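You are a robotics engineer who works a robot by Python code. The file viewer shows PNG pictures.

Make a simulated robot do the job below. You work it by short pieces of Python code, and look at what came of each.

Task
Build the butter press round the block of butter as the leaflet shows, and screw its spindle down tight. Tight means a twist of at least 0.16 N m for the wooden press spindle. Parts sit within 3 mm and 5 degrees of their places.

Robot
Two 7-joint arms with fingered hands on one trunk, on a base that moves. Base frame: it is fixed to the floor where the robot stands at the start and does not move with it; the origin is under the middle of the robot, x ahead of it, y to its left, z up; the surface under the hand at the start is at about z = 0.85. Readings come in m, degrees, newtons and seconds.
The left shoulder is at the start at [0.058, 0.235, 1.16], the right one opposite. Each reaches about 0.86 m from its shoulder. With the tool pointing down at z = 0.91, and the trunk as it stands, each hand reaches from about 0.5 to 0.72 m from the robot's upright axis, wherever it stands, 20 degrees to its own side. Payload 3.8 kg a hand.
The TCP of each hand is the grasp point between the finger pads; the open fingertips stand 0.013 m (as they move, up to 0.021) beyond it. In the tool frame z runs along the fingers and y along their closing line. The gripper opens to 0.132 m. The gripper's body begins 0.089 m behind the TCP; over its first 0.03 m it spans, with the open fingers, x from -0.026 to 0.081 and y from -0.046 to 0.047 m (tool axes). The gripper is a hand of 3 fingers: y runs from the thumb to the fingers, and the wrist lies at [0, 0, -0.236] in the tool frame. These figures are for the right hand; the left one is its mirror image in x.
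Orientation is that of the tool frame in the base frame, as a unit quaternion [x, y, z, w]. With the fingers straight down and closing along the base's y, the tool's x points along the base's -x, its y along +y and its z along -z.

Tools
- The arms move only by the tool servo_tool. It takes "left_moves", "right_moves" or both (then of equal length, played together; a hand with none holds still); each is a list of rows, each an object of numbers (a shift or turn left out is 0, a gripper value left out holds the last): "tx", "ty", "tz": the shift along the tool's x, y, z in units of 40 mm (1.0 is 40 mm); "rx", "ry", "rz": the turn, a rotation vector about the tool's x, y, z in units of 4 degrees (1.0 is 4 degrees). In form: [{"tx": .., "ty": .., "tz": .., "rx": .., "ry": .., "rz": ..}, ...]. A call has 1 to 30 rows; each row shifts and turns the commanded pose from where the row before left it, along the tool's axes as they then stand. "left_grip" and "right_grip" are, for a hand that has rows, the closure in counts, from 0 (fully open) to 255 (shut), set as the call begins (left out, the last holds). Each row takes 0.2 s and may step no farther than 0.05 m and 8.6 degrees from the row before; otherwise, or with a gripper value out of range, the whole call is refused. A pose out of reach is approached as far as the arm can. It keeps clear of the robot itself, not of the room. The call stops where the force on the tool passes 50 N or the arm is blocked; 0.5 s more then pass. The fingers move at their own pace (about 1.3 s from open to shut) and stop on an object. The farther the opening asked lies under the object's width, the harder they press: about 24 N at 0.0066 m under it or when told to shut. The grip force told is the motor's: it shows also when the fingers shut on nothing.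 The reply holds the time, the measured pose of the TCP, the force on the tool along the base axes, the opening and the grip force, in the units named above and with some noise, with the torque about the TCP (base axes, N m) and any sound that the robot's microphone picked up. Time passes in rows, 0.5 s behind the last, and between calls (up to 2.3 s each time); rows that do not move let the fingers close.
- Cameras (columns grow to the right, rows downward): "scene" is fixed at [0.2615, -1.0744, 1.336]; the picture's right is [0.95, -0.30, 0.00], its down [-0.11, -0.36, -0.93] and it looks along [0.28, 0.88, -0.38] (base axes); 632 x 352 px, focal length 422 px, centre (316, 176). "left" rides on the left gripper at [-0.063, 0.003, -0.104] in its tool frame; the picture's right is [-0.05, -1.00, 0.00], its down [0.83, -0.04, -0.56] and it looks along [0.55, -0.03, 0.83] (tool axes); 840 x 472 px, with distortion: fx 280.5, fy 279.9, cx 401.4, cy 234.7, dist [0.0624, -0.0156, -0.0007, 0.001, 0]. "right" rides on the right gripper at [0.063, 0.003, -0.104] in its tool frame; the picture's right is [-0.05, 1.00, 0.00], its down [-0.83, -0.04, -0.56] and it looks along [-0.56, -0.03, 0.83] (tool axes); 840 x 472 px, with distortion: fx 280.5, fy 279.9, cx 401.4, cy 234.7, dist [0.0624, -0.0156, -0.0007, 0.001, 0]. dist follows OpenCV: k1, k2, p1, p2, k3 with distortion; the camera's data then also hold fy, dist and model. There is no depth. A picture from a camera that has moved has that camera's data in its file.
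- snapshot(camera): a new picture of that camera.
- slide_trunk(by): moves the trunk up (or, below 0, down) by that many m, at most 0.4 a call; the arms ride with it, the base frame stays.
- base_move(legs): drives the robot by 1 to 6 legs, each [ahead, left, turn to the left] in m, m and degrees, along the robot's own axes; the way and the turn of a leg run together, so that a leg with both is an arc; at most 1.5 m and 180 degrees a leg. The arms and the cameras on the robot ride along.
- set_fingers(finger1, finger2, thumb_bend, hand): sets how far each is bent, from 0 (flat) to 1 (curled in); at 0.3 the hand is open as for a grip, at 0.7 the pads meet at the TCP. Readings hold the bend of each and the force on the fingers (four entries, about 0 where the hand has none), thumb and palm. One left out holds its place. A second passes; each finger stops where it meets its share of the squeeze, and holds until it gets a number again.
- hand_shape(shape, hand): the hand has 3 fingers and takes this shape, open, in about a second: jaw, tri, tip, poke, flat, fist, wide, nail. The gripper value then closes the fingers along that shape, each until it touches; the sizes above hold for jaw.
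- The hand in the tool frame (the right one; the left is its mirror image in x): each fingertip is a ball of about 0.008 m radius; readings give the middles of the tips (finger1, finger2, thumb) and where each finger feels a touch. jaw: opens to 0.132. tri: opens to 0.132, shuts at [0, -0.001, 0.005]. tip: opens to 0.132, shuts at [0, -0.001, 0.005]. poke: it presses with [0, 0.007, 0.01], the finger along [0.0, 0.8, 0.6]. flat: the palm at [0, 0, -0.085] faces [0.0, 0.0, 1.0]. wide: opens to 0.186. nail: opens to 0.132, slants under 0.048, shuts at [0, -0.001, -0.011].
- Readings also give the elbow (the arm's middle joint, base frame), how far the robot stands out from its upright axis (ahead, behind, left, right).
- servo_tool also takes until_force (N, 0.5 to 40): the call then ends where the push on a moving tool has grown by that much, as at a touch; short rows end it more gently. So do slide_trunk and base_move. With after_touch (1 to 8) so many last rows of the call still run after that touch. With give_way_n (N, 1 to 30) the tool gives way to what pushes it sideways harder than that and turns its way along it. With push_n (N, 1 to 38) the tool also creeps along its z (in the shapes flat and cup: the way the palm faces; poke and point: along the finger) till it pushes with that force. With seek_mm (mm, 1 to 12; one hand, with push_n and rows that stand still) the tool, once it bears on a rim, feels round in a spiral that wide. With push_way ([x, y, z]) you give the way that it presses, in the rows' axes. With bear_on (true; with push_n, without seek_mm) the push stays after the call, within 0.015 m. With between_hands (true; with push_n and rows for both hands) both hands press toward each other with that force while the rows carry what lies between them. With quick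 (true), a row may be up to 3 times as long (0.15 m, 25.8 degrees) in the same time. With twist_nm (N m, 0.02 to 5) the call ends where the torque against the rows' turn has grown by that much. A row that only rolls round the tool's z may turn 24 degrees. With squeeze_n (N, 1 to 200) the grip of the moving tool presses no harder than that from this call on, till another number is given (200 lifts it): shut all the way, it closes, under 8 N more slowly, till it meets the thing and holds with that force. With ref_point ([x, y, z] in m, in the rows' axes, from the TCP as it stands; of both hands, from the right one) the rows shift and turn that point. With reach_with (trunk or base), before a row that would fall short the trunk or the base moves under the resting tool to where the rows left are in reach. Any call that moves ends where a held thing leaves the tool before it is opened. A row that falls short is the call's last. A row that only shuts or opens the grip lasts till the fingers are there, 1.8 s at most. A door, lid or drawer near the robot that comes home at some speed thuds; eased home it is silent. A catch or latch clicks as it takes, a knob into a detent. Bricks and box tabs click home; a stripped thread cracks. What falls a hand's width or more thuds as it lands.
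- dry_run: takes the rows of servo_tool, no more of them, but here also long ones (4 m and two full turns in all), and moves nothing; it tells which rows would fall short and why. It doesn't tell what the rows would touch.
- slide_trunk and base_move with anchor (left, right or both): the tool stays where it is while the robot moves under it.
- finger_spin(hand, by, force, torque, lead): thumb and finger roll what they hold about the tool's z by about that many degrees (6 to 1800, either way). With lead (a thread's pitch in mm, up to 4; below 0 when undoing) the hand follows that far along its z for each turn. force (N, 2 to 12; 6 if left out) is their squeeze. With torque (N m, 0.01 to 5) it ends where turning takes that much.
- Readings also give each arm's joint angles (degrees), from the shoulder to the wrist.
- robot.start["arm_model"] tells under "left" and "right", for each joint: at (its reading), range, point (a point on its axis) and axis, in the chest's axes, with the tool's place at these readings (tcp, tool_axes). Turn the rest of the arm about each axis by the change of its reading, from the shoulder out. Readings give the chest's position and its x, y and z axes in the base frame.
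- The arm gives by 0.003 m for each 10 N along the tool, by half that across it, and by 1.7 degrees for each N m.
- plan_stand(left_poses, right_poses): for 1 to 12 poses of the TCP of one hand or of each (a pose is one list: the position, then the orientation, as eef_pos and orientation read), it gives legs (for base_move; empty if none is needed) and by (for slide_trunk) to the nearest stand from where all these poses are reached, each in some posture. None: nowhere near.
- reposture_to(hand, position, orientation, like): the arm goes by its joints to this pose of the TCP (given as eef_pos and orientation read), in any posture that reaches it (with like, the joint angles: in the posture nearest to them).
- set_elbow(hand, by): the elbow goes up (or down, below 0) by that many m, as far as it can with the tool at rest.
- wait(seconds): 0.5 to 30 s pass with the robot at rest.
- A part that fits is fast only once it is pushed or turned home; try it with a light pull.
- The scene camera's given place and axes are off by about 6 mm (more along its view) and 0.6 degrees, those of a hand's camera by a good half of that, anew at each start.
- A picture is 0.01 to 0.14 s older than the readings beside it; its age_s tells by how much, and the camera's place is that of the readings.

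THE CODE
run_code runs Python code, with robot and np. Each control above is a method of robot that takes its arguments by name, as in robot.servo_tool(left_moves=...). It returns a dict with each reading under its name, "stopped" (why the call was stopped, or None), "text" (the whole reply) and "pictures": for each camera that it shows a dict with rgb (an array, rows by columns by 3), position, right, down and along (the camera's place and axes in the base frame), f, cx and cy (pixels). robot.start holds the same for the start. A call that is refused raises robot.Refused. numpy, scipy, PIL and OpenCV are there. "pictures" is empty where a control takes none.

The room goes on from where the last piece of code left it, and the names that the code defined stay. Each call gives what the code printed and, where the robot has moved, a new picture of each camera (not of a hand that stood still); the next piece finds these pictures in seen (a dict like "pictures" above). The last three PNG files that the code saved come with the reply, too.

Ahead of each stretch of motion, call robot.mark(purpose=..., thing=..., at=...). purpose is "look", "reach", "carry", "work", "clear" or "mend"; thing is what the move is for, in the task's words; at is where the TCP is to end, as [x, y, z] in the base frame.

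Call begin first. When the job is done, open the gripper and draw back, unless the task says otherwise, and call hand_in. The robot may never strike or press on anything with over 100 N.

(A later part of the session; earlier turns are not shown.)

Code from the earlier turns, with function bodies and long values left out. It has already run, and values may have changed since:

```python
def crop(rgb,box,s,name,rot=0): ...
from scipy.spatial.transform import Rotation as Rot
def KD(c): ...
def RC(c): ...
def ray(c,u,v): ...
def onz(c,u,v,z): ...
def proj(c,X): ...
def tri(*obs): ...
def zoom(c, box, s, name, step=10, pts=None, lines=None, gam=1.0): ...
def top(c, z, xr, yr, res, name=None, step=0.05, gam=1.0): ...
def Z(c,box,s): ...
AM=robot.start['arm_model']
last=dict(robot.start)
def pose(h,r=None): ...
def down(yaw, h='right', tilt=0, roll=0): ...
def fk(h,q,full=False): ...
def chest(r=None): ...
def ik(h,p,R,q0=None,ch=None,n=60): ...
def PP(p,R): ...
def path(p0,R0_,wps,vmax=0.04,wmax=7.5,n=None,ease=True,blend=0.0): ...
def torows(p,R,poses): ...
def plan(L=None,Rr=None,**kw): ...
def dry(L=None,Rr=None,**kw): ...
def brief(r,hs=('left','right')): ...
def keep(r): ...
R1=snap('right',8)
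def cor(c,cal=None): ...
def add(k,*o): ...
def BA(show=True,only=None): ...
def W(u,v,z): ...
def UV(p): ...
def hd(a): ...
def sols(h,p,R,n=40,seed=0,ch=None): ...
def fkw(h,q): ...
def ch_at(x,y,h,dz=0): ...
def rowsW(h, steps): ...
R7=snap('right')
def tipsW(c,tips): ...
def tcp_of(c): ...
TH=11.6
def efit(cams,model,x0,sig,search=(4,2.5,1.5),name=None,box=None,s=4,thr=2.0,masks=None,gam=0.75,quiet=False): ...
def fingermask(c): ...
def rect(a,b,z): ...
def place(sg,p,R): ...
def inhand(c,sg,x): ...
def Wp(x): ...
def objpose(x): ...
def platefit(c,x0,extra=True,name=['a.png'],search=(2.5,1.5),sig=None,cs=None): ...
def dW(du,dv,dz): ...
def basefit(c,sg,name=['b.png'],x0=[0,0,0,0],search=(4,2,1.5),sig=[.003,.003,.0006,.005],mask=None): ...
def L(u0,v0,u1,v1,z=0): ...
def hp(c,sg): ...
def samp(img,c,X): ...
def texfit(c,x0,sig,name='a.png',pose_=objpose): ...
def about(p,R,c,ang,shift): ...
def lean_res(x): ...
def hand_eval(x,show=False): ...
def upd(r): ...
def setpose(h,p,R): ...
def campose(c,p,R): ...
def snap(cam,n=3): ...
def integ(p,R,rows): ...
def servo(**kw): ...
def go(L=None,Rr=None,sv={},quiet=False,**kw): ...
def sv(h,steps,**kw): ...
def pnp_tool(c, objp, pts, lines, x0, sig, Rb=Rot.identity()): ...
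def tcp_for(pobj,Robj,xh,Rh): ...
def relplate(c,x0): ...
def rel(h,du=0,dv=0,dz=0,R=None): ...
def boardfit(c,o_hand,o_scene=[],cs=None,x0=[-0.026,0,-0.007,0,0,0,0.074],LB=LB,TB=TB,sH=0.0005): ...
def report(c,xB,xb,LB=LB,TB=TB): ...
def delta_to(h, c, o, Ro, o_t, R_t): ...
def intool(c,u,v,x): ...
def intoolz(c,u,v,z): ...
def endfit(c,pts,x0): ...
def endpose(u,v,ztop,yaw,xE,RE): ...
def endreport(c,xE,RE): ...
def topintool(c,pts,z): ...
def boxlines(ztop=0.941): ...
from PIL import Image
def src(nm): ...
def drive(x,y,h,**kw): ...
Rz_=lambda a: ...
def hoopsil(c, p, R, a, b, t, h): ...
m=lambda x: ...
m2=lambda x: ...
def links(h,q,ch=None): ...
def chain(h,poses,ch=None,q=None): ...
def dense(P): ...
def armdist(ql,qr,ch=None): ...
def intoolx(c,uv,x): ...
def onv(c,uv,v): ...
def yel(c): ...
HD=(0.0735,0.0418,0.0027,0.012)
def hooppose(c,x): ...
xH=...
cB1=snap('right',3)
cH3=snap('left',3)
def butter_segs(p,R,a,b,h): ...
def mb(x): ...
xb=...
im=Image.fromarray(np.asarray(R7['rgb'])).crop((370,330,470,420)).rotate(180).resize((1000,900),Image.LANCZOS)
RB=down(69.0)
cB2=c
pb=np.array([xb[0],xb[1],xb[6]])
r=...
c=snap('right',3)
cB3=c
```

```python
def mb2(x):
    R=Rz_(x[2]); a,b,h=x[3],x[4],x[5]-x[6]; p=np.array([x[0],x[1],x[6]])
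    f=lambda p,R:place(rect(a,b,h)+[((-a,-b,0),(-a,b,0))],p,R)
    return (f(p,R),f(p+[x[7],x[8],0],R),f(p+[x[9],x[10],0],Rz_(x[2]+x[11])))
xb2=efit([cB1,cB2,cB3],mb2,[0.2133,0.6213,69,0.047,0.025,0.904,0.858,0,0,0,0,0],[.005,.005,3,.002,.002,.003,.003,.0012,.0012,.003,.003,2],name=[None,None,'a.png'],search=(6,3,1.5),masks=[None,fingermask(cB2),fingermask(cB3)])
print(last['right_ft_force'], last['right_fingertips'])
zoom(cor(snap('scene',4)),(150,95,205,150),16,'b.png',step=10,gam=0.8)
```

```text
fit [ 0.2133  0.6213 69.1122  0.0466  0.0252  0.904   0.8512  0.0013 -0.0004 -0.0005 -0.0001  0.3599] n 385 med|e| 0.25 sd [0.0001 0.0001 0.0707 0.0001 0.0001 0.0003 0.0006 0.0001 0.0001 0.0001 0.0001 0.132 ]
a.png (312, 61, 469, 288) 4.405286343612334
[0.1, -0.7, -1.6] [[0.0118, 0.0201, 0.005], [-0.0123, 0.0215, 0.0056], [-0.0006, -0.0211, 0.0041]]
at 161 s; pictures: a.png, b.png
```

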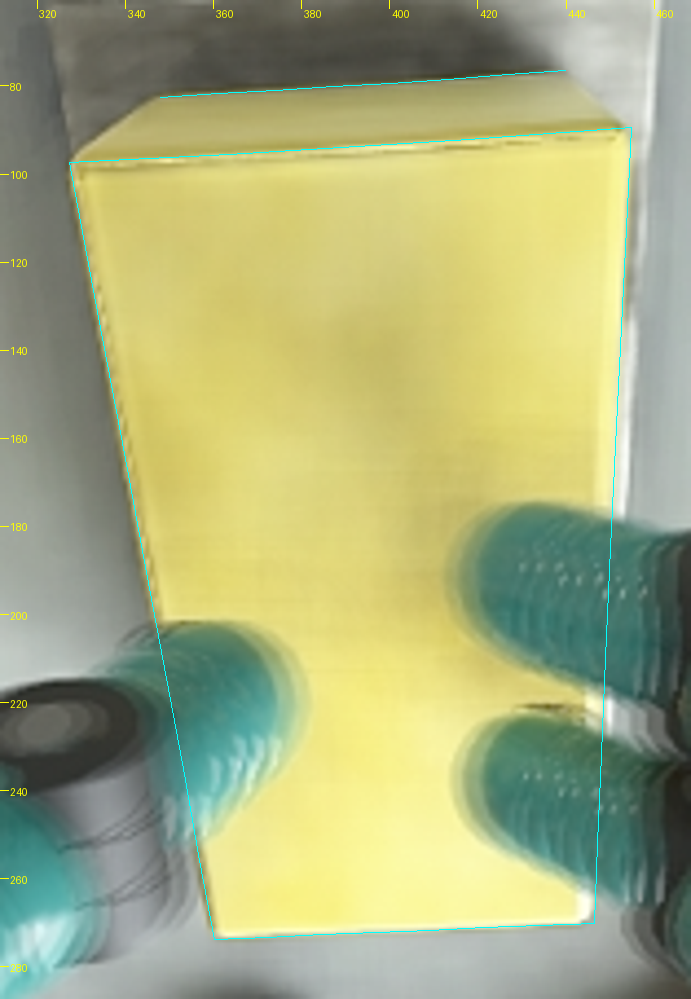

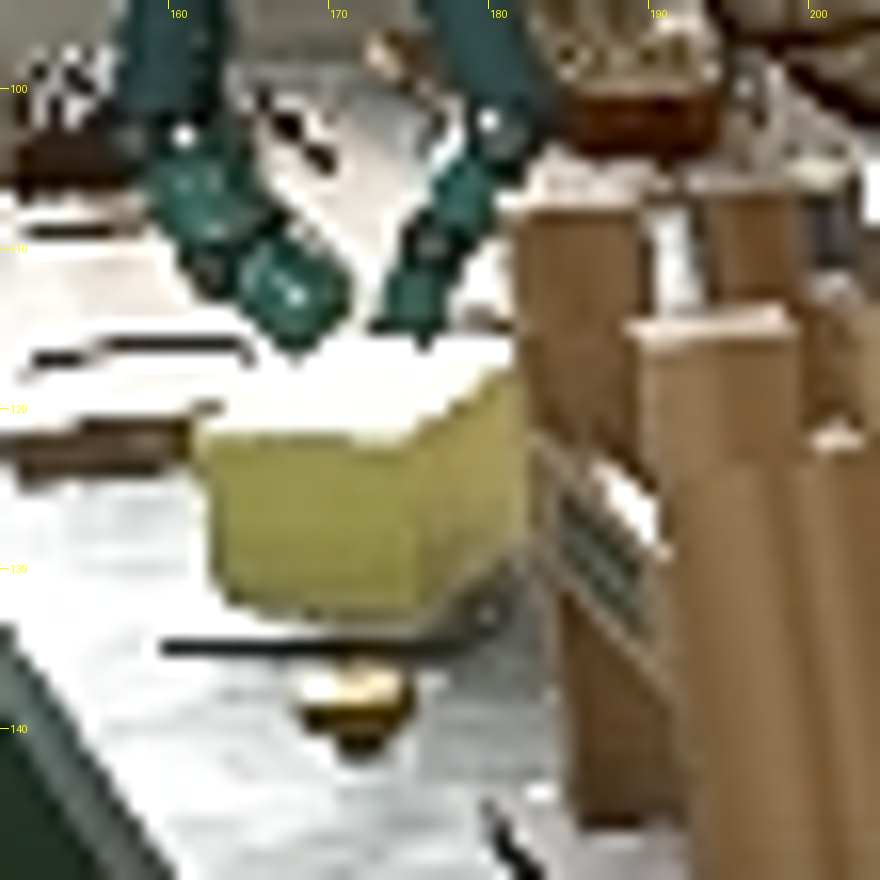

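```python
robot.mark(purpose='mend',thing='block of butter',at=[0.2135,0.621,0.8945])
r=sv('right',[dW(0,0,0)]*3,grip=125)
RB=down(69.4)
if r['right_opening']>0.063:
    r=go(Rr=[(np.array([0.2135,0.621,0.8945]),RB)],vmax=0.014)
    if not r['stopped']:
        r=sv('right',[dW(0,0,0)]*3,grip=255,squeeze_n=18)
c=snap('right',2); cB4=c
```

```text
t 161.9 stopped: None | base [-0.0371, 0.3444, 8.5] trunk [-0.448, 0.034]
  right [0.2131, 0.6204, 0.9268] yaw/tilt/roll [69.1  0.  -0.2] F [-0.1, -0.5, -0.5] M [-0.01, 0.02, 0.01] open 0.0672 grip 0.0 q [121.7, -2.2, -82.1, 76.6, -78.7, 79.4, 132.0]
  > right joints allow a turn about the tool's z of: [40.0, -300.0]
   UV [-0.0544  0.9503  0.9268] tips [[0.0127, 0.0412, 0.0058], [-0.0122, 0.041, 0.0052], [-0.0001, -0.043, 0.004]] ff [0.1, 0.0, 0.1, 0.1, 0.1, 0.0]
t 163.2 stopped: None | base [-0.0371, 0.3444, 8.5] trunk [-0.448, 0.034]
  right [0.2134, 0.6205, 0.895] yaw/tilt/roll [69.5  0.1 -0.1] F [-0.5, -0.5, -0.3] M [-0.03, -0.03, -0.01] open 0.0672 grip 0.1 q [119.1, -3.7, -85.0, 76.0, -80.8, 76.8, 131.7]
  > right joints allow a turn about the tool's z of: [40.0, -300.0]
t 164.9 stopped: None | base [-0.0371, 0.3444, 8.5] trunk [-0.448, 0.034]
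  right [0.2141, 0.6202, 0.8955] yaw/tilt/roll [69.5  0.1 -0.1] F [0.6, 0.2, 0.6] M [0.0, -0.02, -0.02] open 0.0464 grip 18.4 q [119.0, -3.6, -85.0, 75.9, -80.8, 76.8, 131.5]
  > right joints allow a turn about the tool's z of: [40.0, -300.0]
   UV [-0.0537  0.9506  0.8949] tips [[0.0122, 0.0312, 0.005], [-0.0114, 0.0308, 0.0053], [0.0005, -0.032, 0.0043]] ff [8.4, 8.3, 0.0, 0.0, 16.9, 0.0]
  snap right UV [-0.0533  0.9502  0.895 ] xyz [0.2141 0.6204 0.895 ] ytr [69.56  0.07 -0.1 ] cam-read [ 1.   0.  -1.3] cmd-read [-0.4  0.5 -0.6]
at 165 s; pictures: scene, right
```

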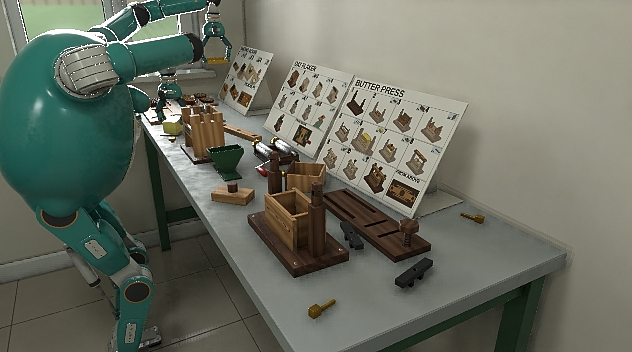

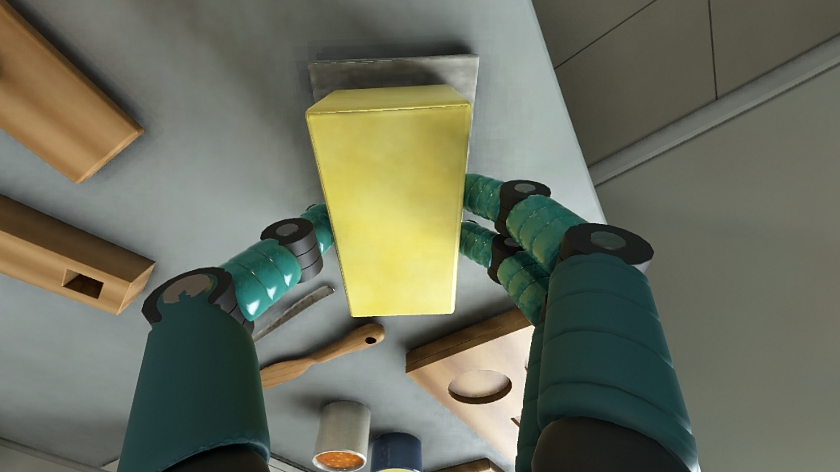

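```python
robot.mark(purpose='carry',thing='block of butter',at=[float(x) for x in W(0,0,0.957)])
r=sv('right',[dW(0,0,0.002),dW(0,0,0.004),dW(0,0,0.004),dW(0,0,0),dW(0,0,0)])
c=snap('right',2); cB5=c
RbB=down(0).inv()
def bpose(c,x):
    p,R=c['tcp']; return p+R.apply(x[:3]),R*Rot.from_rotvec(x[3:6])*RbB
def bfit(c,x0=[0,0,-0.009,0,0,0],name=None):
    # origin at the centre of the top face
    return efit([c],lambda x:place(rect(0.0467,0.0251,0)+[((-0.0467,-0.0251,-0.05),(-0.0467,0.0251,-0.05))],*bpose(c,x)),x0,[.003,.003,.004,.03,.03,.03],search=(6,3,1.5),masks=[fingermask(c)],name=[name])
x4=bfit(cB4); x5=bfit(cB5,x4,'a.png')
print(r['text'])
```

```text
t 166.0 stopped: None | base [-0.0371, 0.3443, 8.5] trunk [-0.448, 0.034]
  right [0.2129, 0.6197, 0.9058] yaw/tilt/roll [69.5 -0.   0. ] F [-0.9, -0.5, -1.5] M [-0.01, -0.02, 0.0] open 0.0464 grip 17.8 q [120.0, -3.0, -84.0, 76.5, -80.1, 77.7, 131.8]
  > right joints allow a turn about the tool's z of: [40.0, -300.0]
   UV [-0.054   0.9503  0.9052] tips [[0.0122, 0.0312, 0.005], [-0.0114, 0.0308, 0.0053], [0.0005, -0.032, 0.0043]] ff [8.5, 8.3, 0.0, 0.1, 16.8, 0.0]
  snap right UV [-0.0544  0.9499  0.9054] xyz [0.2131 0.6199 0.9054] ytr [69.53  0.04 -0.01] cam-read [-0.  -0.5 -0.7] cmd-read [ 0.5  0.7 -0.6]
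fit [-0.0008  0.0002 -0.0089 -0.0011  0.0072 -0.0012] n 127 med|e| 0.2 sd [0.     0.     0.0001 0.0047 0.0012 0.0013]
fit [-0.0008  0.0002 -0.0089  0.0005  0.0077  0.0003] n 131 med|e| 0.18 sd [0.     0.     0.0001 0.0046 0.0011 0.0012]
a.png (289, 68, 486, 331) 3.802281368821293
time_s: 166.0
left_eef_pos: [0.4108, 0.8211, 1.0998]
left_orientation: [-0.705, 0.709, 0.002, -0.007]
left_ft_force: [0.0, -0.6, -1.6]
left_mean force: [0.14, 0.01, -1.77]
left_moment: [0.04, -0.01, 0.01]
left_opening: 0.0763
left_grasp_force: 8.3
left_shape: jaw
left_bend: [0.47, 0.47, 0.46]
left_finger forces: [4.5, 4.0, 0.0, 0.0, 8.5, 0.1]
left_fingertips: [[-0.0126, 0.0449, 0.0059], [0.012, 0.0446, 0.0057], [0.0002, -0.0503, 0.0049]]
left_touch: [[-0.0121, 0.0387, 0.0054], [0.0114, 0.0395, 0.005], [-0.0003, -0.0432, 0.0044]]
left_joint angles: [114.5, 82.6, -83.3, 77.9, -72.8, 101.1, 12.4]
left_elbow: [0.1226, 0.8567, 1.2748]
right_eef_pos: [0.2129, 0.6197, 0.9058]
right_orientation: [-0.57, 0.821, 0.0, 0.0]
right_ft_force: [-0.9, -0.5, -1.5]
right_mean force: [0.21, 0.23, -1.57]
right_moment: [-0.01, -0.02, 0.0]
right_opening: 0.0464
right_grasp_force: 17.8
right_shape: tip
right_bend: [0.56, 0.56, 0.56]
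right_finger forces: [8.5, 8.3, 0.0, 0.1, 16.8, 0.0]
right_fingertips: [[0.0122, 0.0312, 0.005], [-0.0114, 0.0308, 0.0053], [0.0005, -0.032, 0.0043]]
right_touch: [[0.0126, 0.0261, 0.0057], [-0.0121, 0.0256, 0.0055], [0.0002, -0.0253, 0.0039]]
right_joint angles: [120.0, -3.0, -84.0, 76.5, -80.1, 77.7, 131.8]
right_elbow: [0.2916, 0.3388, 1.203]
right joints allow a turn about the tool's z of: [40.0, -300.0]
trunk travel left (down, up): [-0.448, 0.034]
robot x, y, heading: [-0.0371, 0.3443, 8.5]
stands out: [0.591, 0.28, 0.553, 0.319]
chest position: [-0.0276, 0.3471, 1.1527]
chest axes: [[0.9526, 0.1425, -0.2687], [-0.148, 0.989, -0.0001], [0.2658, 0.0399, 0.9632]]
at 166 s; pictures: scene, right, a.png
```

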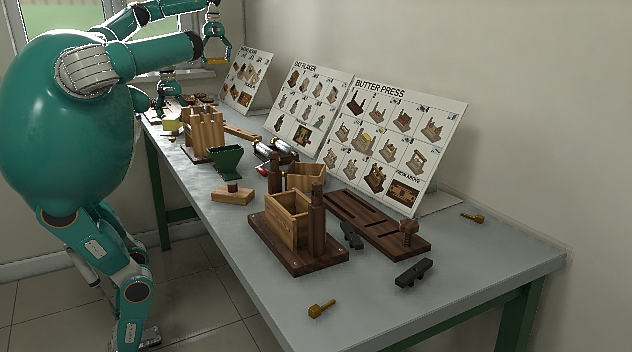

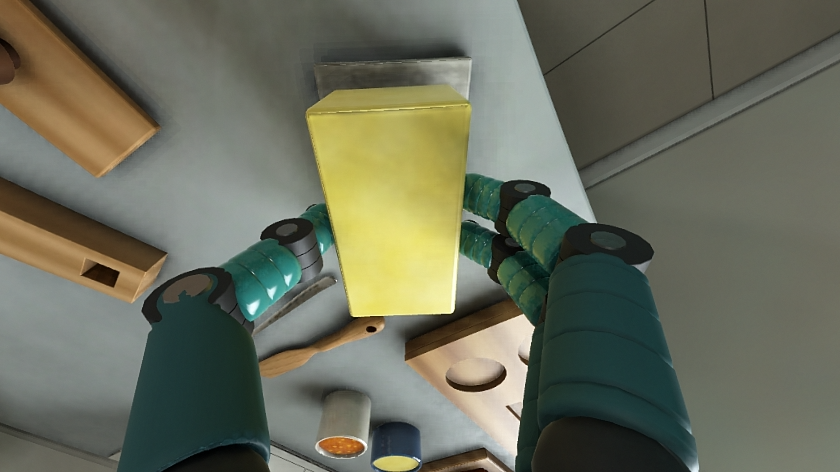

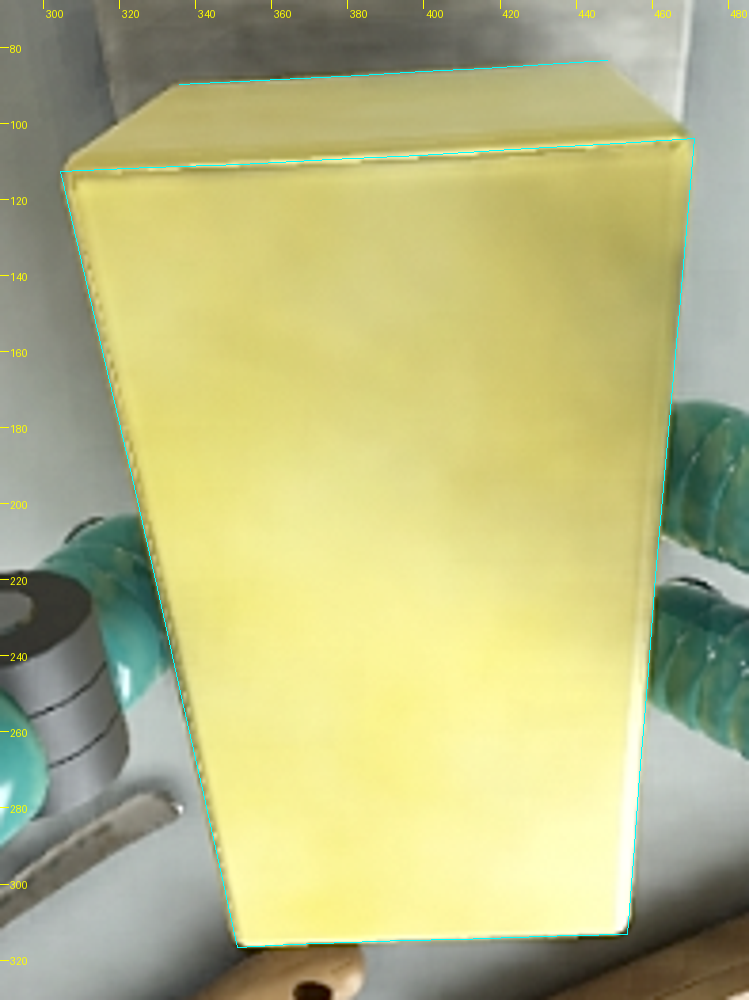

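```python
print(AM['left']['range'],AM['right']['range'])
qL0=[100,30,-75,75,-75,85,90]; qR0=[100,60,-70,100,-75,90,100]
def test(u,v,h,pr=False):
    x,y,_=W(u,v,0); ch=ch_at(x,y,h); out={}
    out['hoop']=ik('left',W(0,-0.007,0.93),down(281.6,'left'),qL0,ch)
    out['hoopHi']=ik('left',W(0,0,1.07),down(281.6,'left'),out['hoop'][0],ch)
    out['bar']=ik('left',[0.4507,0.514,0.868],down(297.6,'left'),[100,80,-75,75,-75,85,40],ch)
    out['butter']=ik('right',W(0,0,0.955),down(101.6),qR0,ch)
    out['butterHi']=ik('right',W(0,0,1.09),down(101.6),out['butter'][0],ch)
    out['foll']=ik('right',[0.35,-0.055,0.885],down(140),qR0,ch)
    out['spin']=ik('right',W(0.185,-0.151,0.91),down(60),qR0,ch)
    print('stand',u,v,h,np.round([x,y],4))
    for k,(q,e) in out.items(): print('   ',k,q,e)
for s in[(-0.365,0.25,-5),(-0.36,0.21,5),(-0.355,0.24,3),(-0.355,0.18,8)]: test(*s)
```

```text
[[-66.0, 170.0], [-23.0, 147.0], [-147.0, 147.0], [2.0, 144.0], [-164.0, 164.0], [-115.0, 115.0], [-172.0, 172.0]] [[-66.0, 170.0], [-23.0, 147.0], [-147.0, 147.0], [2.0, 144.0], [-164.0, 164.0], [-115.0, 115.0], [-172.0, 172.0]]
stand -0.365 0.25 -5 [ 0.0496 -0.1282]
    hoop [112.2  13.4 -79.7  75.  -83.9  84.8 101.2] 0.0
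    hoopHi [126.1  17.9 -75.3  71.2 -71.1  93.8  97.9] 0.0
    bar [ 68.4 107.  -86.8  75.7 -62.5  62.6  11.1] 0.0
    butter [ 96.6  60.9 -69.4 115.6 -85.   89.8  59.4] 0.0
    butterHi [115.   64.  -69.7 108.5 -68.2  97.7  55.8] 0.0
    foll [101.7  17.7 -77.7 108.2 -95.4  87.2  56.4] 0.0
    spin [ 96.9  43.6 -73.4  49.8 -89.   87.7  51.7] 0.0001
stand -0.36 0.21 5 [ 0.0625 -0.1664]
    hoop [113.8   8.5 -79.1  76.  -83.9  84.7  97.3] 0.0001
    hoopHi [127.6  13.4 -73.5  72.2 -70.9  93.6  93.9] 0.0
    bar [ 73.7  91.  -79.8  59.9 -70.1  72.4   6.2] 0.0001
    butter [ 94.1  68.9 -67.8 125.8 -84.   88.7  71.6] 0.0
    butterHi [113.7  72.2 -67.3 118.3 -65.3  97.4  67.8] 0.0
    foll [101.2  20.1 -77.8 110.3 -95.4  87.   66.2] 0.0002
    spin [ 90.7  61.4 -71.3  73.5 -88.1  86.5  66.8] 0.0
stand -0.355 0.24 3 [ 0.0614 -0.136 ]
    hoop [114.5   5.1 -79.   70.1 -83.6  84.9  96.9] 0.0001
    hoopHi [128.4   9.9 -73.5  66.2 -71.3  94.1  93.6] 0.0
    bar [ 72.4  96.6 -80.5  70.8 -70.2  69.2  12.9] 0.0
    butter [ 92.9  71.5 -67.2 125.3 -83.9  88.6  66.3] 0.0
    butterHi [112.7  74.6 -67.2 117.8 -65.6  97.8  62.7] 0.0
    foll [100.2  23.2 -77.8 114.6 -95.8  87.2  65.1] 0.0001
    spin [ 91.   60.5 -71.4  69.6 -88.1  86.7  61.8] 0.0
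stand -0.355 0.18 8 [ 0.0735 -0.1948]
    hoop [113.2  10.4 -78.8  81.9 -84.5  84.6  98.2] 0.0001
    hoopHi [127.1  15.6 -72.6  78.2 -70.8  93.2  94.7] 0.0
    bar [ 75.7  84.5 -79.1  48.9 -71.1  75.7  -0.6] 0.0
    butter [ 94.8  67.9 -68.  128.8 -83.8  88.5  78.5] 0.0
    butterHi [114.4  71.5 -66.7 121.1 -64.1  96.8  74.4] 0.0
    foll [102.1  17.6 -78.  107.9 -95.1  86.8  69.4] 0.0
    spin [ 89.3  65.3 -70.8  81.2 -87.9  86.   73.5] 0.0002
at 166 s; pictures: none, as the robot has not moved
```

```python
SB=(0.0625,-0.1664,5.0)
def to_now(p,yaw,S=SB):
    x0,y0,h0=last['robot x, y, heading']; q=Rz_(h0-S[2]).apply(np.array(p)-[S[0],S[1],0])+[x0,y0,0]; return q,yaw+h0-S[2]
pL,yL=to_now(W(0,-0.007,1.085),281.6); pR,yR=to_now([0.595,-0.521,1.10],101.6)
print(pL,UV(pL),yL,pR,UV(pR),yR)
Rw=[(np.array([0.222,0.60,1.02]),down(70)),(np.array([0.30,0.44,1.11]),down(80)),(pR,down(yR))]
Lw=[(np.array([0.455,0.56,1.11]),down(277,'left',0,-0.8)),(pL,down(yL,'left',0,-0.8))]
rows,d=plan(Lw,Rw,blend=1,vmax=0.036)
CL=chain('left',d['left']); CR=chain('right',d['right'])
for (ql,_),(qr,_),(p,R),(p2,R2) in list(zip(CL,CR,d['right'],d['left'])): print(armdist(ql,qr)[0],UV(p),UV(p2),qr,ql)
dry(L=Lw,Rr=Rw,blend=1,vmax=0.036)
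```

```text
[0.367  0.2286 1.085 ] [0.0177 0.5357 1.085 ] 285.1 [0.5161 0.0229 1.1   ] [0.1223 0.3042 1.1   ] 105.1
0.195 [-0.0539  0.9498  0.9234] [0.1813 1.0947 1.1008] [121.5  -2.2 -82.6  76.6 -78.7  79.  131.3] [114.8  81.5 -83.1  78.2 -72.5 101.   14.2]
0.186 [-0.0531  0.9459  0.9582] [0.184  1.0697 1.1027] [124.4   0.  -79.9  77.5 -76.   81.5 130.9] [115.5  79.2 -82.8  79.1 -72.  100.9  18.2]
0.183 [-0.0517  0.9384  0.9925] [0.1859 1.0422 1.1044] [127.1   2.7 -77.5  78.6 -73.4  84.  130.3] [116.2  76.6 -82.5  79.9 -71.5 100.8  22.6]
0.184 [-0.0497  0.9289  1.0194] [0.1868 1.0149 1.1059] [128.9   5.3 -75.8  79.7 -71.3  85.9 129.7] [116.9  74.  -82.   80.7 -71.  100.6  26.9]
0.191 [-0.0461  0.9131  1.0417] [0.1868 0.9878 1.1072] [129.8   8.8 -74.4  82.  -69.7  87.6 127.8] [117.5  71.3 -81.6  81.2 -70.6 100.4  31.1]
0.199 [-0.0396  0.8872  1.0633] [0.1859 0.961  1.1082] [130.2  13.9 -73.2  85.9 -68.1  89.2 125.7] [118.1  68.5 -81.2  81.6 -70.2 100.2  35.2]
0.204 [-0.0312  0.8545  1.0826] [0.184  0.9345 1.1089] [130.1  20.  -72.2  90.3 -66.4  90.7 123. ] [118.7  65.7 -80.8  81.8 -69.9 100.   39.2]
0.208 [-0.0219  0.8184  1.0979] [0.1812 0.9082 1.1095] [129.5  26.4 -71.6  94.7 -64.9  92.  119.7] [119.3  62.8 -80.3  81.9 -69.5  99.8  43.1]
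0.209 [-0.0124  0.7824  1.1075] [0.1776 0.8821 1.1098] [128.6  32.6 -71.2  98.5 -63.9  93.1 116. ] [119.8  59.8 -79.9  81.9 -69.3  99.5  46.9]
0.206 [-0.0036  0.7495  1.11  ] [0.1732 0.8563 1.11  ] [127.2  38.1 -70.9 101.9 -63.6  93.8 112. ] [120.5  56.8 -79.5  81.6 -69.   99.3  50.6]
0.199 [0.0048 0.718  1.11  ] [0.1679 0.8306 1.11  ] [125.6  43.3 -70.8 104.7 -63.5  94.4 107.7] [121.   53.8 -79.1  81.2 -68.8  99.   54.1]
0.19 [0.0134 0.6862 1.11  ] [0.1616 0.8053 1.1096] [124.1  48.4 -70.8 107.  -63.6  95.  102.7] [121.6  50.7 -78.6  80.8 -68.6  98.7  57.5]
0.183 [0.0221 0.6542 1.1099] [0.1542 0.7802 1.109 ] [122.7  53.5 -71.  108.5 -63.6  95.7  97.1] [122.2  47.6 -78.2  80.3 -68.5  98.4  60.9]
0.177 [0.031  0.6219 1.1097] [0.1457 0.7554 1.108 ] [121.4  58.5 -71.3 109.5 -63.8  96.4  91. ] [122.8  44.5 -77.7  79.7 -68.4  98.1  64.2]
0.171 [0.0401 0.5893 1.1094] [0.1362 0.7308 1.1067] [120.2  63.3 -71.7 109.7 -64.2  97.1  84.4] [123.3  41.3 -77.3  79.1 -68.3  97.8  67.5]
0.169 [0.0493 0.5564 1.109 ] [0.1256 0.7065 1.1051] [119.   67.8 -72.3 109.3 -64.7  97.8  77.3] [123.9  38.1 -76.8  78.4 -68.3  97.5  70.7]
0.169 [0.0586 0.5232 1.1085] [0.114  0.6825 1.1032] [117.9  72.  -73.1 108.2 -65.5  98.4  69.9] [124.5  34.8 -76.3  77.5 -68.3  97.1  73.9]
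0.172 [0.0682 0.4897 1.1078] [0.1014 0.6587 1.101 ] [116.9  75.7 -74.  106.3 -66.4  99.   62.1] [125.2  31.5 -75.8  76.6 -68.3  96.8  77. ]
0.18 [0.0779 0.4558 1.1069] [0.0878 0.6352 1.0986] [116.   78.9 -75.  103.7 -67.5  99.6  54.1] [125.8  28.1 -75.3  75.4 -68.4  96.4  80.1]
0.191 [0.0878 0.4216 1.1057] [0.0733 0.6119 1.0959] [115.   81.5 -76.  100.4 -68.7 100.1  46. ] [126.6  24.6 -74.9  74.1 -68.5  96.1  83. ]
0.205 [0.0979 0.387  1.1043] [0.0578 0.5889 1.0929] [114.1  83.4 -77.   96.2 -70.1 100.6  37.6] [127.3  21.  -74.4  72.6 -68.7  95.7  85.8]
0.224 [0.1081 0.352  1.1027] [0.0413 0.5661 1.0897] [113.1  84.7 -77.9  91.2 -71.5 101.   29.1] [128.2  17.3 -73.9  70.9 -68.8  95.4  88.5]
0.243 [0.1176 0.3202 1.101 ] [0.0258 0.5458 1.0866] [112.3  85.2 -78.7  85.9 -72.9 101.3  21.2] [129.   13.9 -73.4  69.  -69.   95.1  90.8]
0.25 [0.1223 0.3042 1.1   ] [0.0177 0.5357 1.085 ] [111.9  85.2 -79.1  82.9 -73.6 101.4  17.2] [129.5  12.1 -73.2  68.  -69.   94.9  91.9]
rows {'left_moves': 24, 'right_moves': 24} every row is in reach
left fingertips at the last pose, as now bent (base frame): [[0.322, 0.227, 1.079], [0.328, 0.204, 1.08], [0.416, 0.241, 1.08]]
right fingertips at the last pose, as now bent (base frame): [[0.488, 0.002, 1.093], [0.482, 0.025, 1.093], [0.546, 0.03, 1.094]]
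left my ik [129.5  12.1 -73.2  68.  -69.   94.9  91.9] 0.0
right my ik [111.9  85.2 -79.1  82.9 -73.6 101.4  17.2] 0.0
at 166 s; pictures: scene
```

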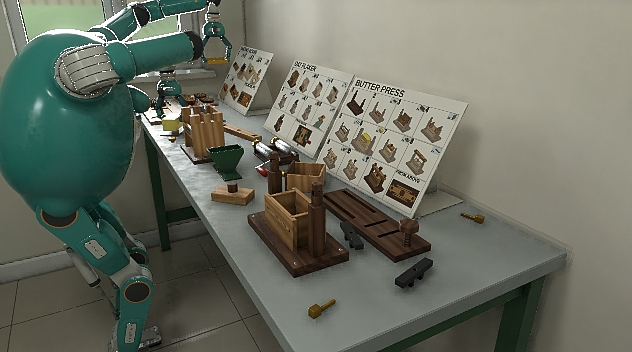

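```python
def plan2(L,Rr,lagL=0,lagR=0,**kw):
    dl=path(*pose('left'),L,**kw); dr=path(*pose('right'),Rr,**kw)
    N=max(len(dl)+lagL,len(dr)+lagR)
    for _ in range(3):
        dl=[pose('left')]*lagL+path(*pose('left'),L,**{**kw,'n':N-lagL}); dr=[pose('right')]*lagR+path(*pose('right'),Rr,**{**kw,'n':N-lagR})
        N=max(len(dl),len(dr))
    d={'left':dl,'right':dr}
    return {h+'_moves':torows(*pose(h),v) for h,v in d.items()},d
rows,d=plan2(Lw,Rw,lagL=5,blend=1,vmax=0.036)
CL=chain('left',d['left']); CR=chain('right',d['right'])
ds=[armdist(ql,qr)[0] for (ql,_),(qr,_) in zip(CL,CR)]; print(len(ds),np.array(ds))
t=robot.dry_run(**rows)['text']; print(t)
if min(ds)>0.185 and t.startswith('every row'):
    robot.mark(purpose='carry',thing='brass hoop and block of butter',at=[float(x) for x in W(0,-0.007,0.93)])
    r=servo(**rows); brief(r)
    cB6=snap('right',1); x6=bfit(cB6,x5)
```

```text
24 [0.197 0.194 0.198 0.206 0.219 0.238 0.261 0.284 0.285 0.279 0.27  0.26  0.25  0.242 0.231 0.223 0.216 0.212 0.21  0.213 0.219 0.23  0.244 0.25 ]
every row is in reach
left fingertips at the last pose, as now bent (base frame): [[0.322, 0.227, 1.079], [0.328, 0.204, 1.08], [0.416, 0.241, 1.08]]
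right fingertips at the last pose, as now bent (base frame): [[0.488, 0.002, 1.093], [0.482, 0.025, 1.093], [0.546, 0.03, 1.094]]
t 171.3 stopped: None | base [-0.0371, 0.3444, 8.5] trunk [-0.448, 0.034]
  left [0.3683, 0.2293, 1.0852] yaw/tilt/roll [-75.   -0.3  -0.8] F [0.1, -0.3, -2.6] M [0.01, 0.01, 0.0] open 0.0764 grip 8.2 q [133.1, 12.9, -80.0, 67.7, -62.7, 90.5, 89.5]
  right [0.5156, 0.0207, 1.0976] yaw/tilt/roll [105.    0.1   0.1] F [0.4, -0.3, -1.9] M [0.0, 0.01, -0.01] open 0.046 grip 17.6 q [99.9, 83.7, -62.8, 83.0, -78.5, 106.2, 18.6]
  > left joints allow a turn about the tool's z of: [260.0, -120.0]
  > right joints allow a turn about the tool's z of: [150.0, -190.0]
  snap right UV [0.1216 0.3025 1.0982] xyz [0.5157 0.021  1.0982] ytr [104.96   0.09   0.08] cam-read [-0.2 -1.3 -0.3] cmd-read [0.3 1.5 1.7]
fit [-0.0019  0.0001 -0.0087  0.0087  0.0277  0.0017] n 135 med|e| 0.46 sd [0.     0.0001 0.0001 0.0081 0.0009 0.0015]
at 171 s; pictures: scene, right, left
```

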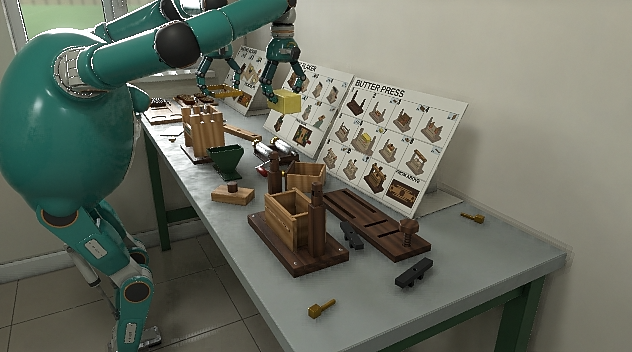

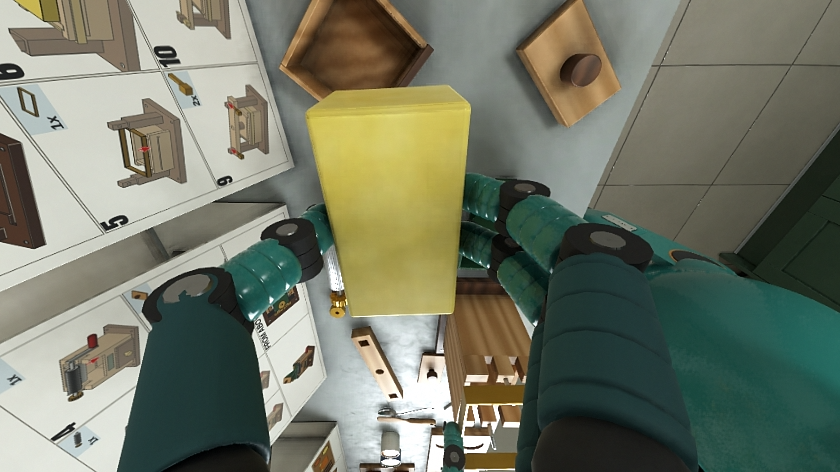

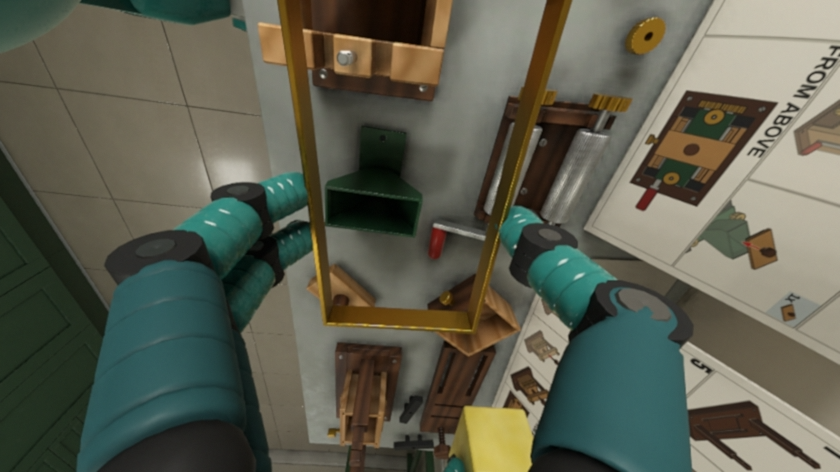

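```python
cF0=snap('right',2)
r=drive(*SB)
cH4=snap('left',3); cB7=snap('right',2); x7=bfit(cB7,x5)
c=cH4
zoom(cor(c),(200,0,640,400),2.5,'a.png',step=20,lines=boxlines(),gam=0.7)
```

```text
snap right UV [0.1216 0.3025 1.0982] xyz [0.5157 0.021  1.0982] ytr [104.96   0.09   0.08] cam-read [-0.2 -1.3 -0.3] cmd-read [0.3 1.5 1.7]
t 176.4 stopped: None | base [0.0642, -0.1642, 5.5] trunk [-0.45, 0.032]
  left [0.4619, -0.3051, 1.085] yaw/tilt/roll [-78.2  -0.2  -0.9] F [-0.1, 0.0, -1.8] M [-0.01, 0.01, 0.06] open 0.0764 grip 7.9 q [133.1, 13.0, -80.0, 67.9, -62.7, 90.5, 89.5]
  right [0.5975, -0.5202, 1.0972] yaw/tilt/roll [101.8  -0.    0. ] F [-0.3, 0.2, -1.6] M [-0.04, 0.0, -0.01] open 0.046 grip 18.0 q [99.9, 83.7, -62.8, 83.2, -78.6, 106.2, 18.7]
[0.569, 0.28, 0.31, 0.562] [0.0735, -0.1662, 1.1546]
  snap left UV [ 0.0033 -0.0063  1.085 ] xyz [ 0.4619 -0.3052  1.085 ] ytr [-78.2   -0.14  -0.85] cam-read [-0.1 -0.2  0.1] cmd-read 
  snap right UV [ 0.0932 -0.2447  1.0973] xyz [ 0.5979 -0.5207  1.0973] ytr [101.71  -0.06   0.  ] cam-read [ 1.1 -1.5  0.2] cmd-read 
fit [-0.0002 -0.     -0.009   0.0021 -0.0098  0.0006] n 134 med|e| 0.21 sd [0.     0.0001 0.0001 0.0048 0.0009 0.0012]
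at 176 s; pictures: scene, right, left, a.png
```

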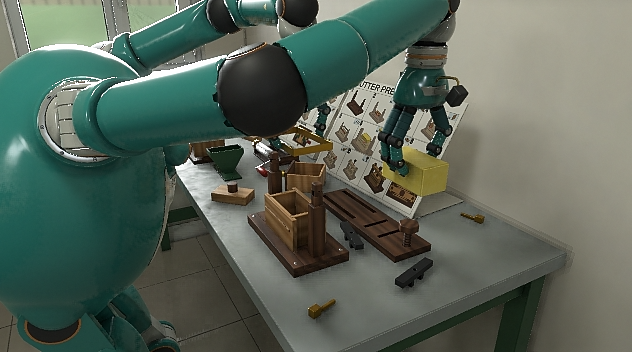

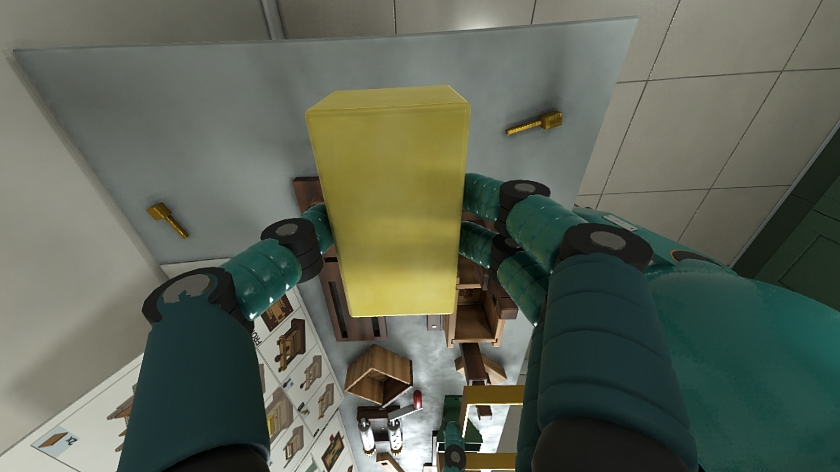

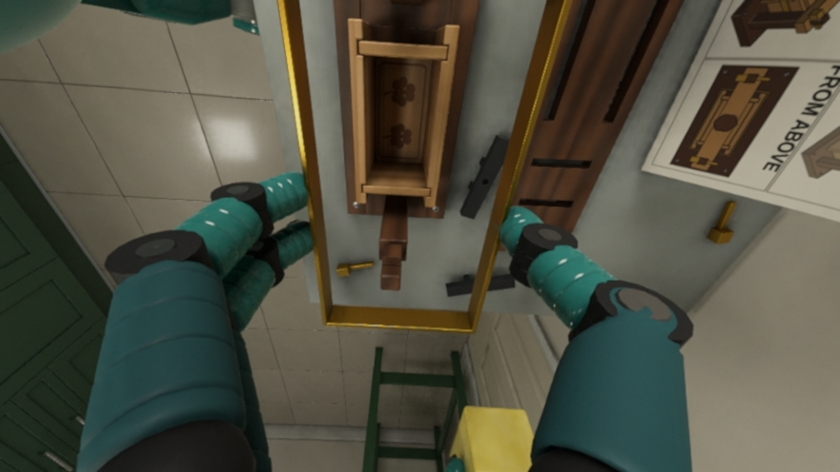

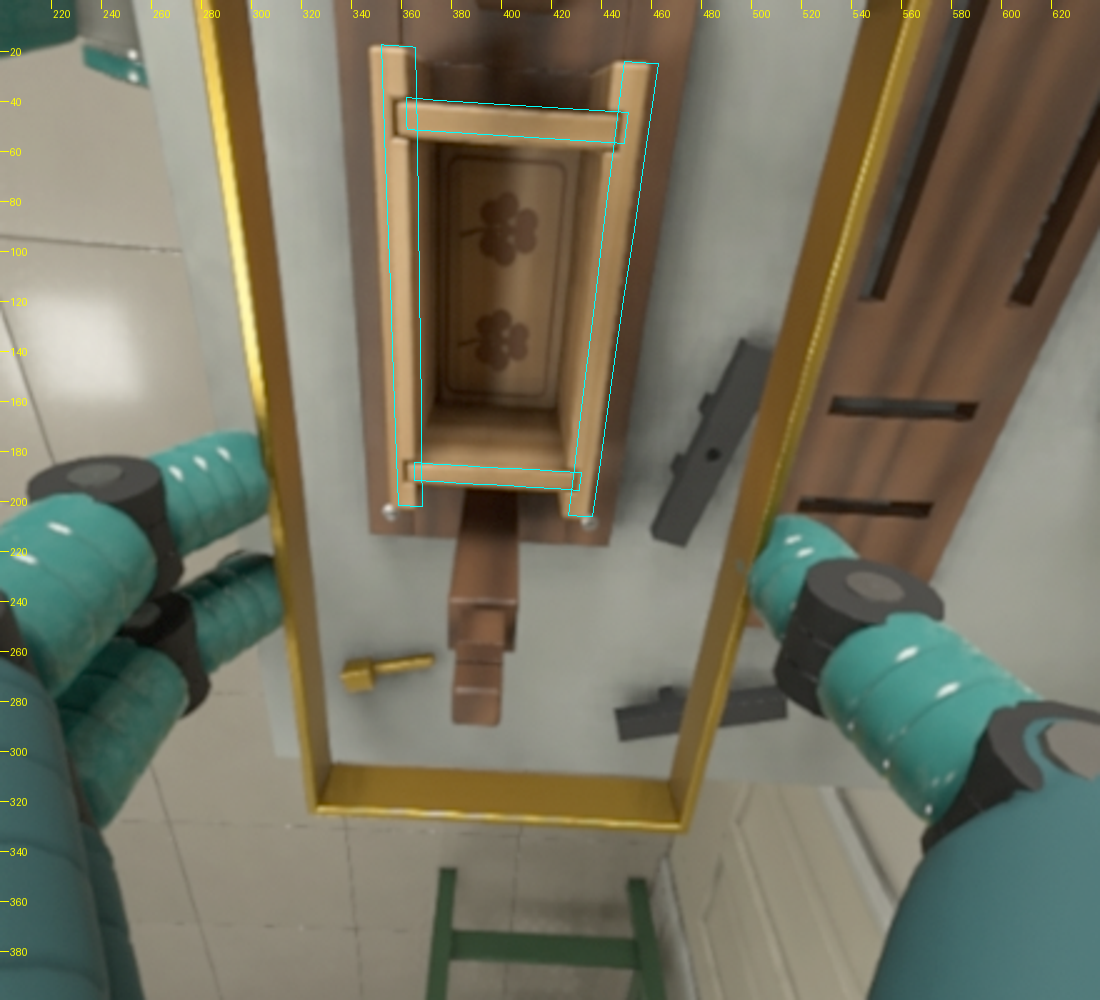

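```python
def boxtop(x):
    # x: du,dv,dz,yaw(rad), half outer width, half length
    sg=[]
    for s in(-1,1):
        sg+=[L(s*x[4],-x[5],s*x[4],x[5]),L(s*(x[4]-0.0094),-0.048,s*(x[4]-0.0094),0.048)]
        for t in(-1,1): sg+=[L(s*x[4],t*x[5],s*(x[4]-0.0094),t*x[5]),]
        sg+=[L(-0.027,s*0.0514,0.027,s*0.0514),L(-0.027,s*0.0586,0.027,s*0.0586)]
    return place(sg,W(x[0],x[1],0.941+x[2]),Rz_(TH+np.degrees(x[3])))
def boxfit(c,x0=[0,0,0,0,0.038,0.0697],name='a.png',search=(3,2,1.5),mask=None,sig=[.003,.003,.001,.01,.0006,.0006]):
    return efit([c],boxtop,x0,sig,search=search,name=[name],masks=[fingermask(c) if mask is None else mask],gam=0.8)
def hoopfit(c,x0,name=None):
    x=efit([yel(c)],lambda x:(hoopsil(c,*hooppose(c,x),*HD),),x0,[.002,.002,.001,.015,.02,.02],search=(3,2,1.5),masks=[fingermask(c)],thr=8)
    if name: zoom(cor(c),(250,0,600,350),3,name,step=20,gam=0.7,lines=hoopsil(c,*hooppose(c,x),*HD))
    return x
xq=boxfit(cH4,[-0.003,0,0,0,0.038,0.0697])
xH3=hoopfit(cH3,xH); xH4=hoopfit(cH4,xH,'b.png')
p,R=hooppose(cH4,xH4); print(UV(p),(Rz_(-TH-90)*R).as_euler('ZYX',degrees=True))
```

```text
fit [-0.0027 -0.0006  0.0005  0.0017  0.0382  0.0702] n 197 med|e| 0.28 sd [0.0001 0.0001 0.0003 0.0013 0.0001 0.0001]
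a.png (332, 2, 474, 222) 4.545454545454546
fit [-0.0078 -0.0017  0.0141  0.0159  0.0438  0.0033] n 151 med|e| 0.41 sd [0.0002 0.     0.0001 0.0034 0.0023 0.0008]
fit [-0.0073 -0.0018  0.014   0.0158  0.0414 -0.0011] n 166 med|e| 0.5 sd [0.0003 0.     0.0001 0.0032 0.0024 0.0009]
[0.0049 0.0011 1.0711] [ 0.2852  2.2248 -0.0515]
at 176 s; pictures: a.png, b.png
```

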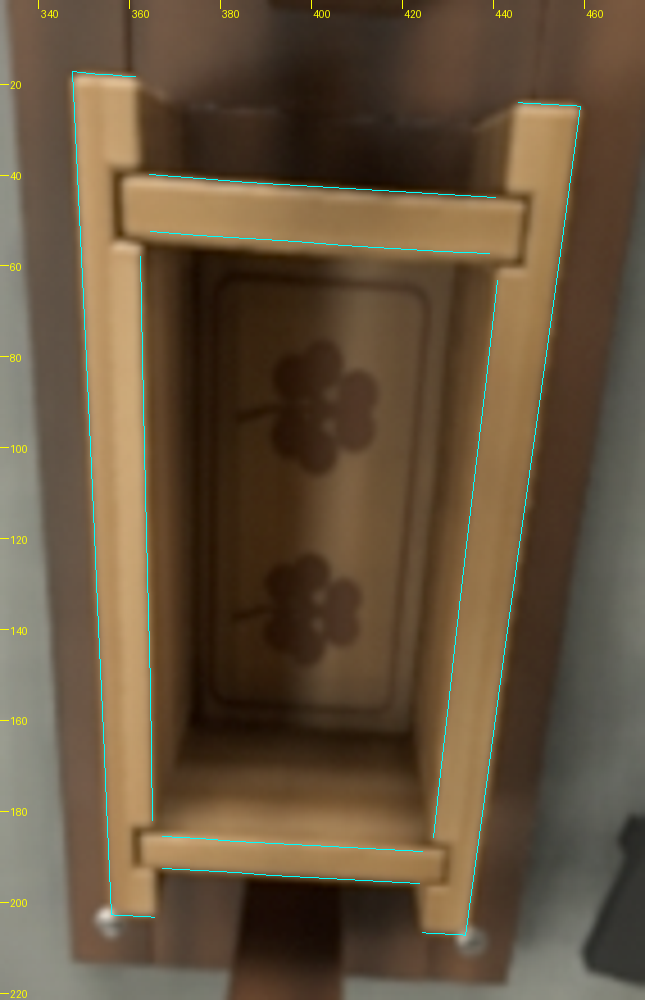

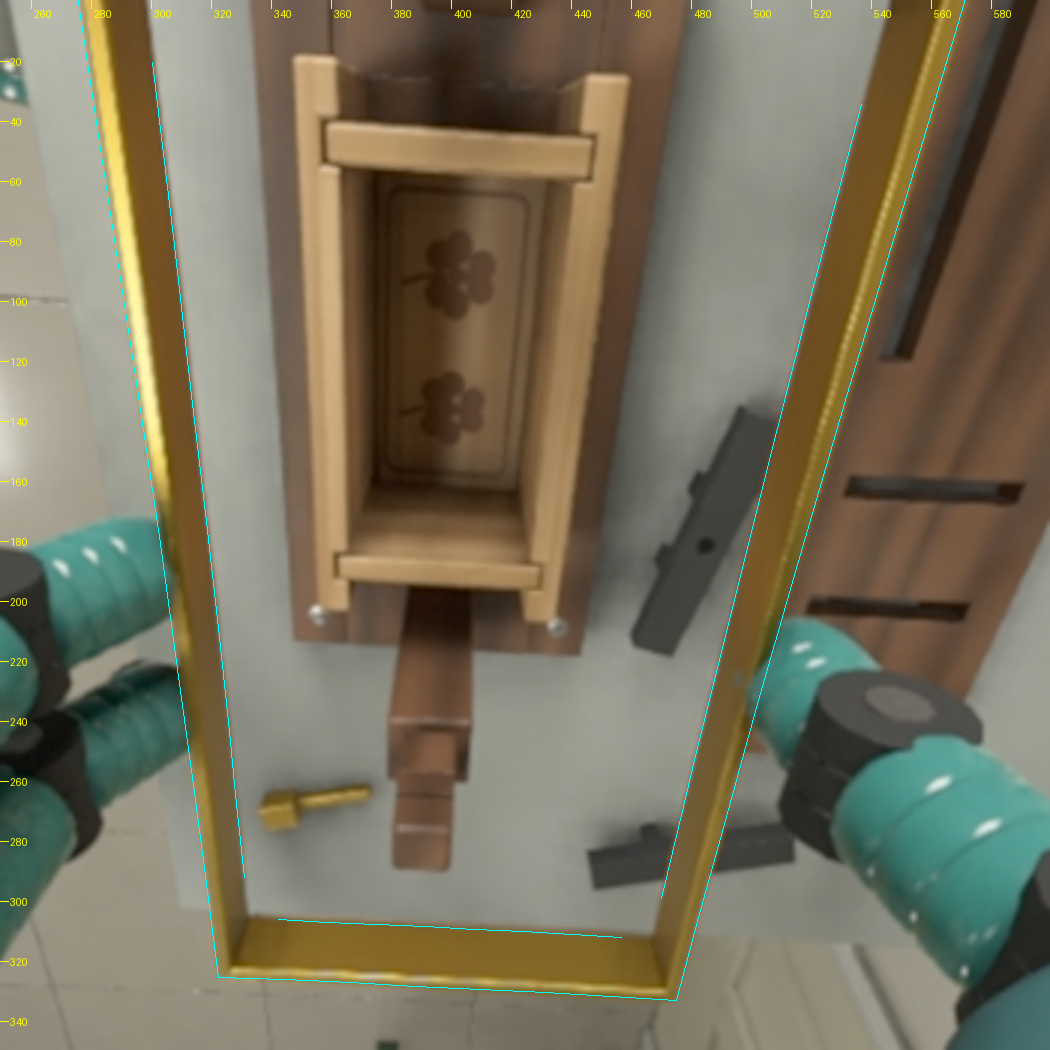

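```python
o,Ro=hooppose(cH4,xH4)
pt,Rt=delta_to('left',cH4,o,Ro,W(xq[0],xq[1],0.948),Rz_(TH+90+np.degrees(xq[3]))*Rot.from_euler('y',0.4,degrees=True))
print(UV(pt))
r=go(L=[(pt+[0,0,0.09],Rt),(pt,Rt)],blend=1,vmax=0.024,sv=dict(until_force=6) if False else {})
c=snap('left',4); cH5=c
zoom(cor(c),(250,0,600,350),3,'a.png',step=20,gam=0.7)
```

```text
[-0.0042 -0.0084  0.9617]
t 178.2 stopped: None | base [0.0642, -0.1645, 5.5] trunk [-0.443, 0.039]
  left [0.4571, -0.3098, 0.962] yaw/tilt/roll [-78.4  -2.2  -0.9] F [-0.1, -0.4, -1.9] M [0.01, 0.0, 0.01] open 0.0764 grip 7.4 q [126.5, 9.1, -86.7, 74.0, -69.2, 81.3, 94.6]
  > left joints allow a turn about the tool's z of: [270.0, -80.0]
  snap left UV [-0.0031 -0.0095  0.9619] xyz [ 0.4563 -0.3096  0.9619] ytr [-78.44  -2.15  -0.89] cam-read [-1.2 -0.5  0. ] cmd-read [-1.5  0.7 -0.2]
at 178 s; pictures: scene, left, a.png
```

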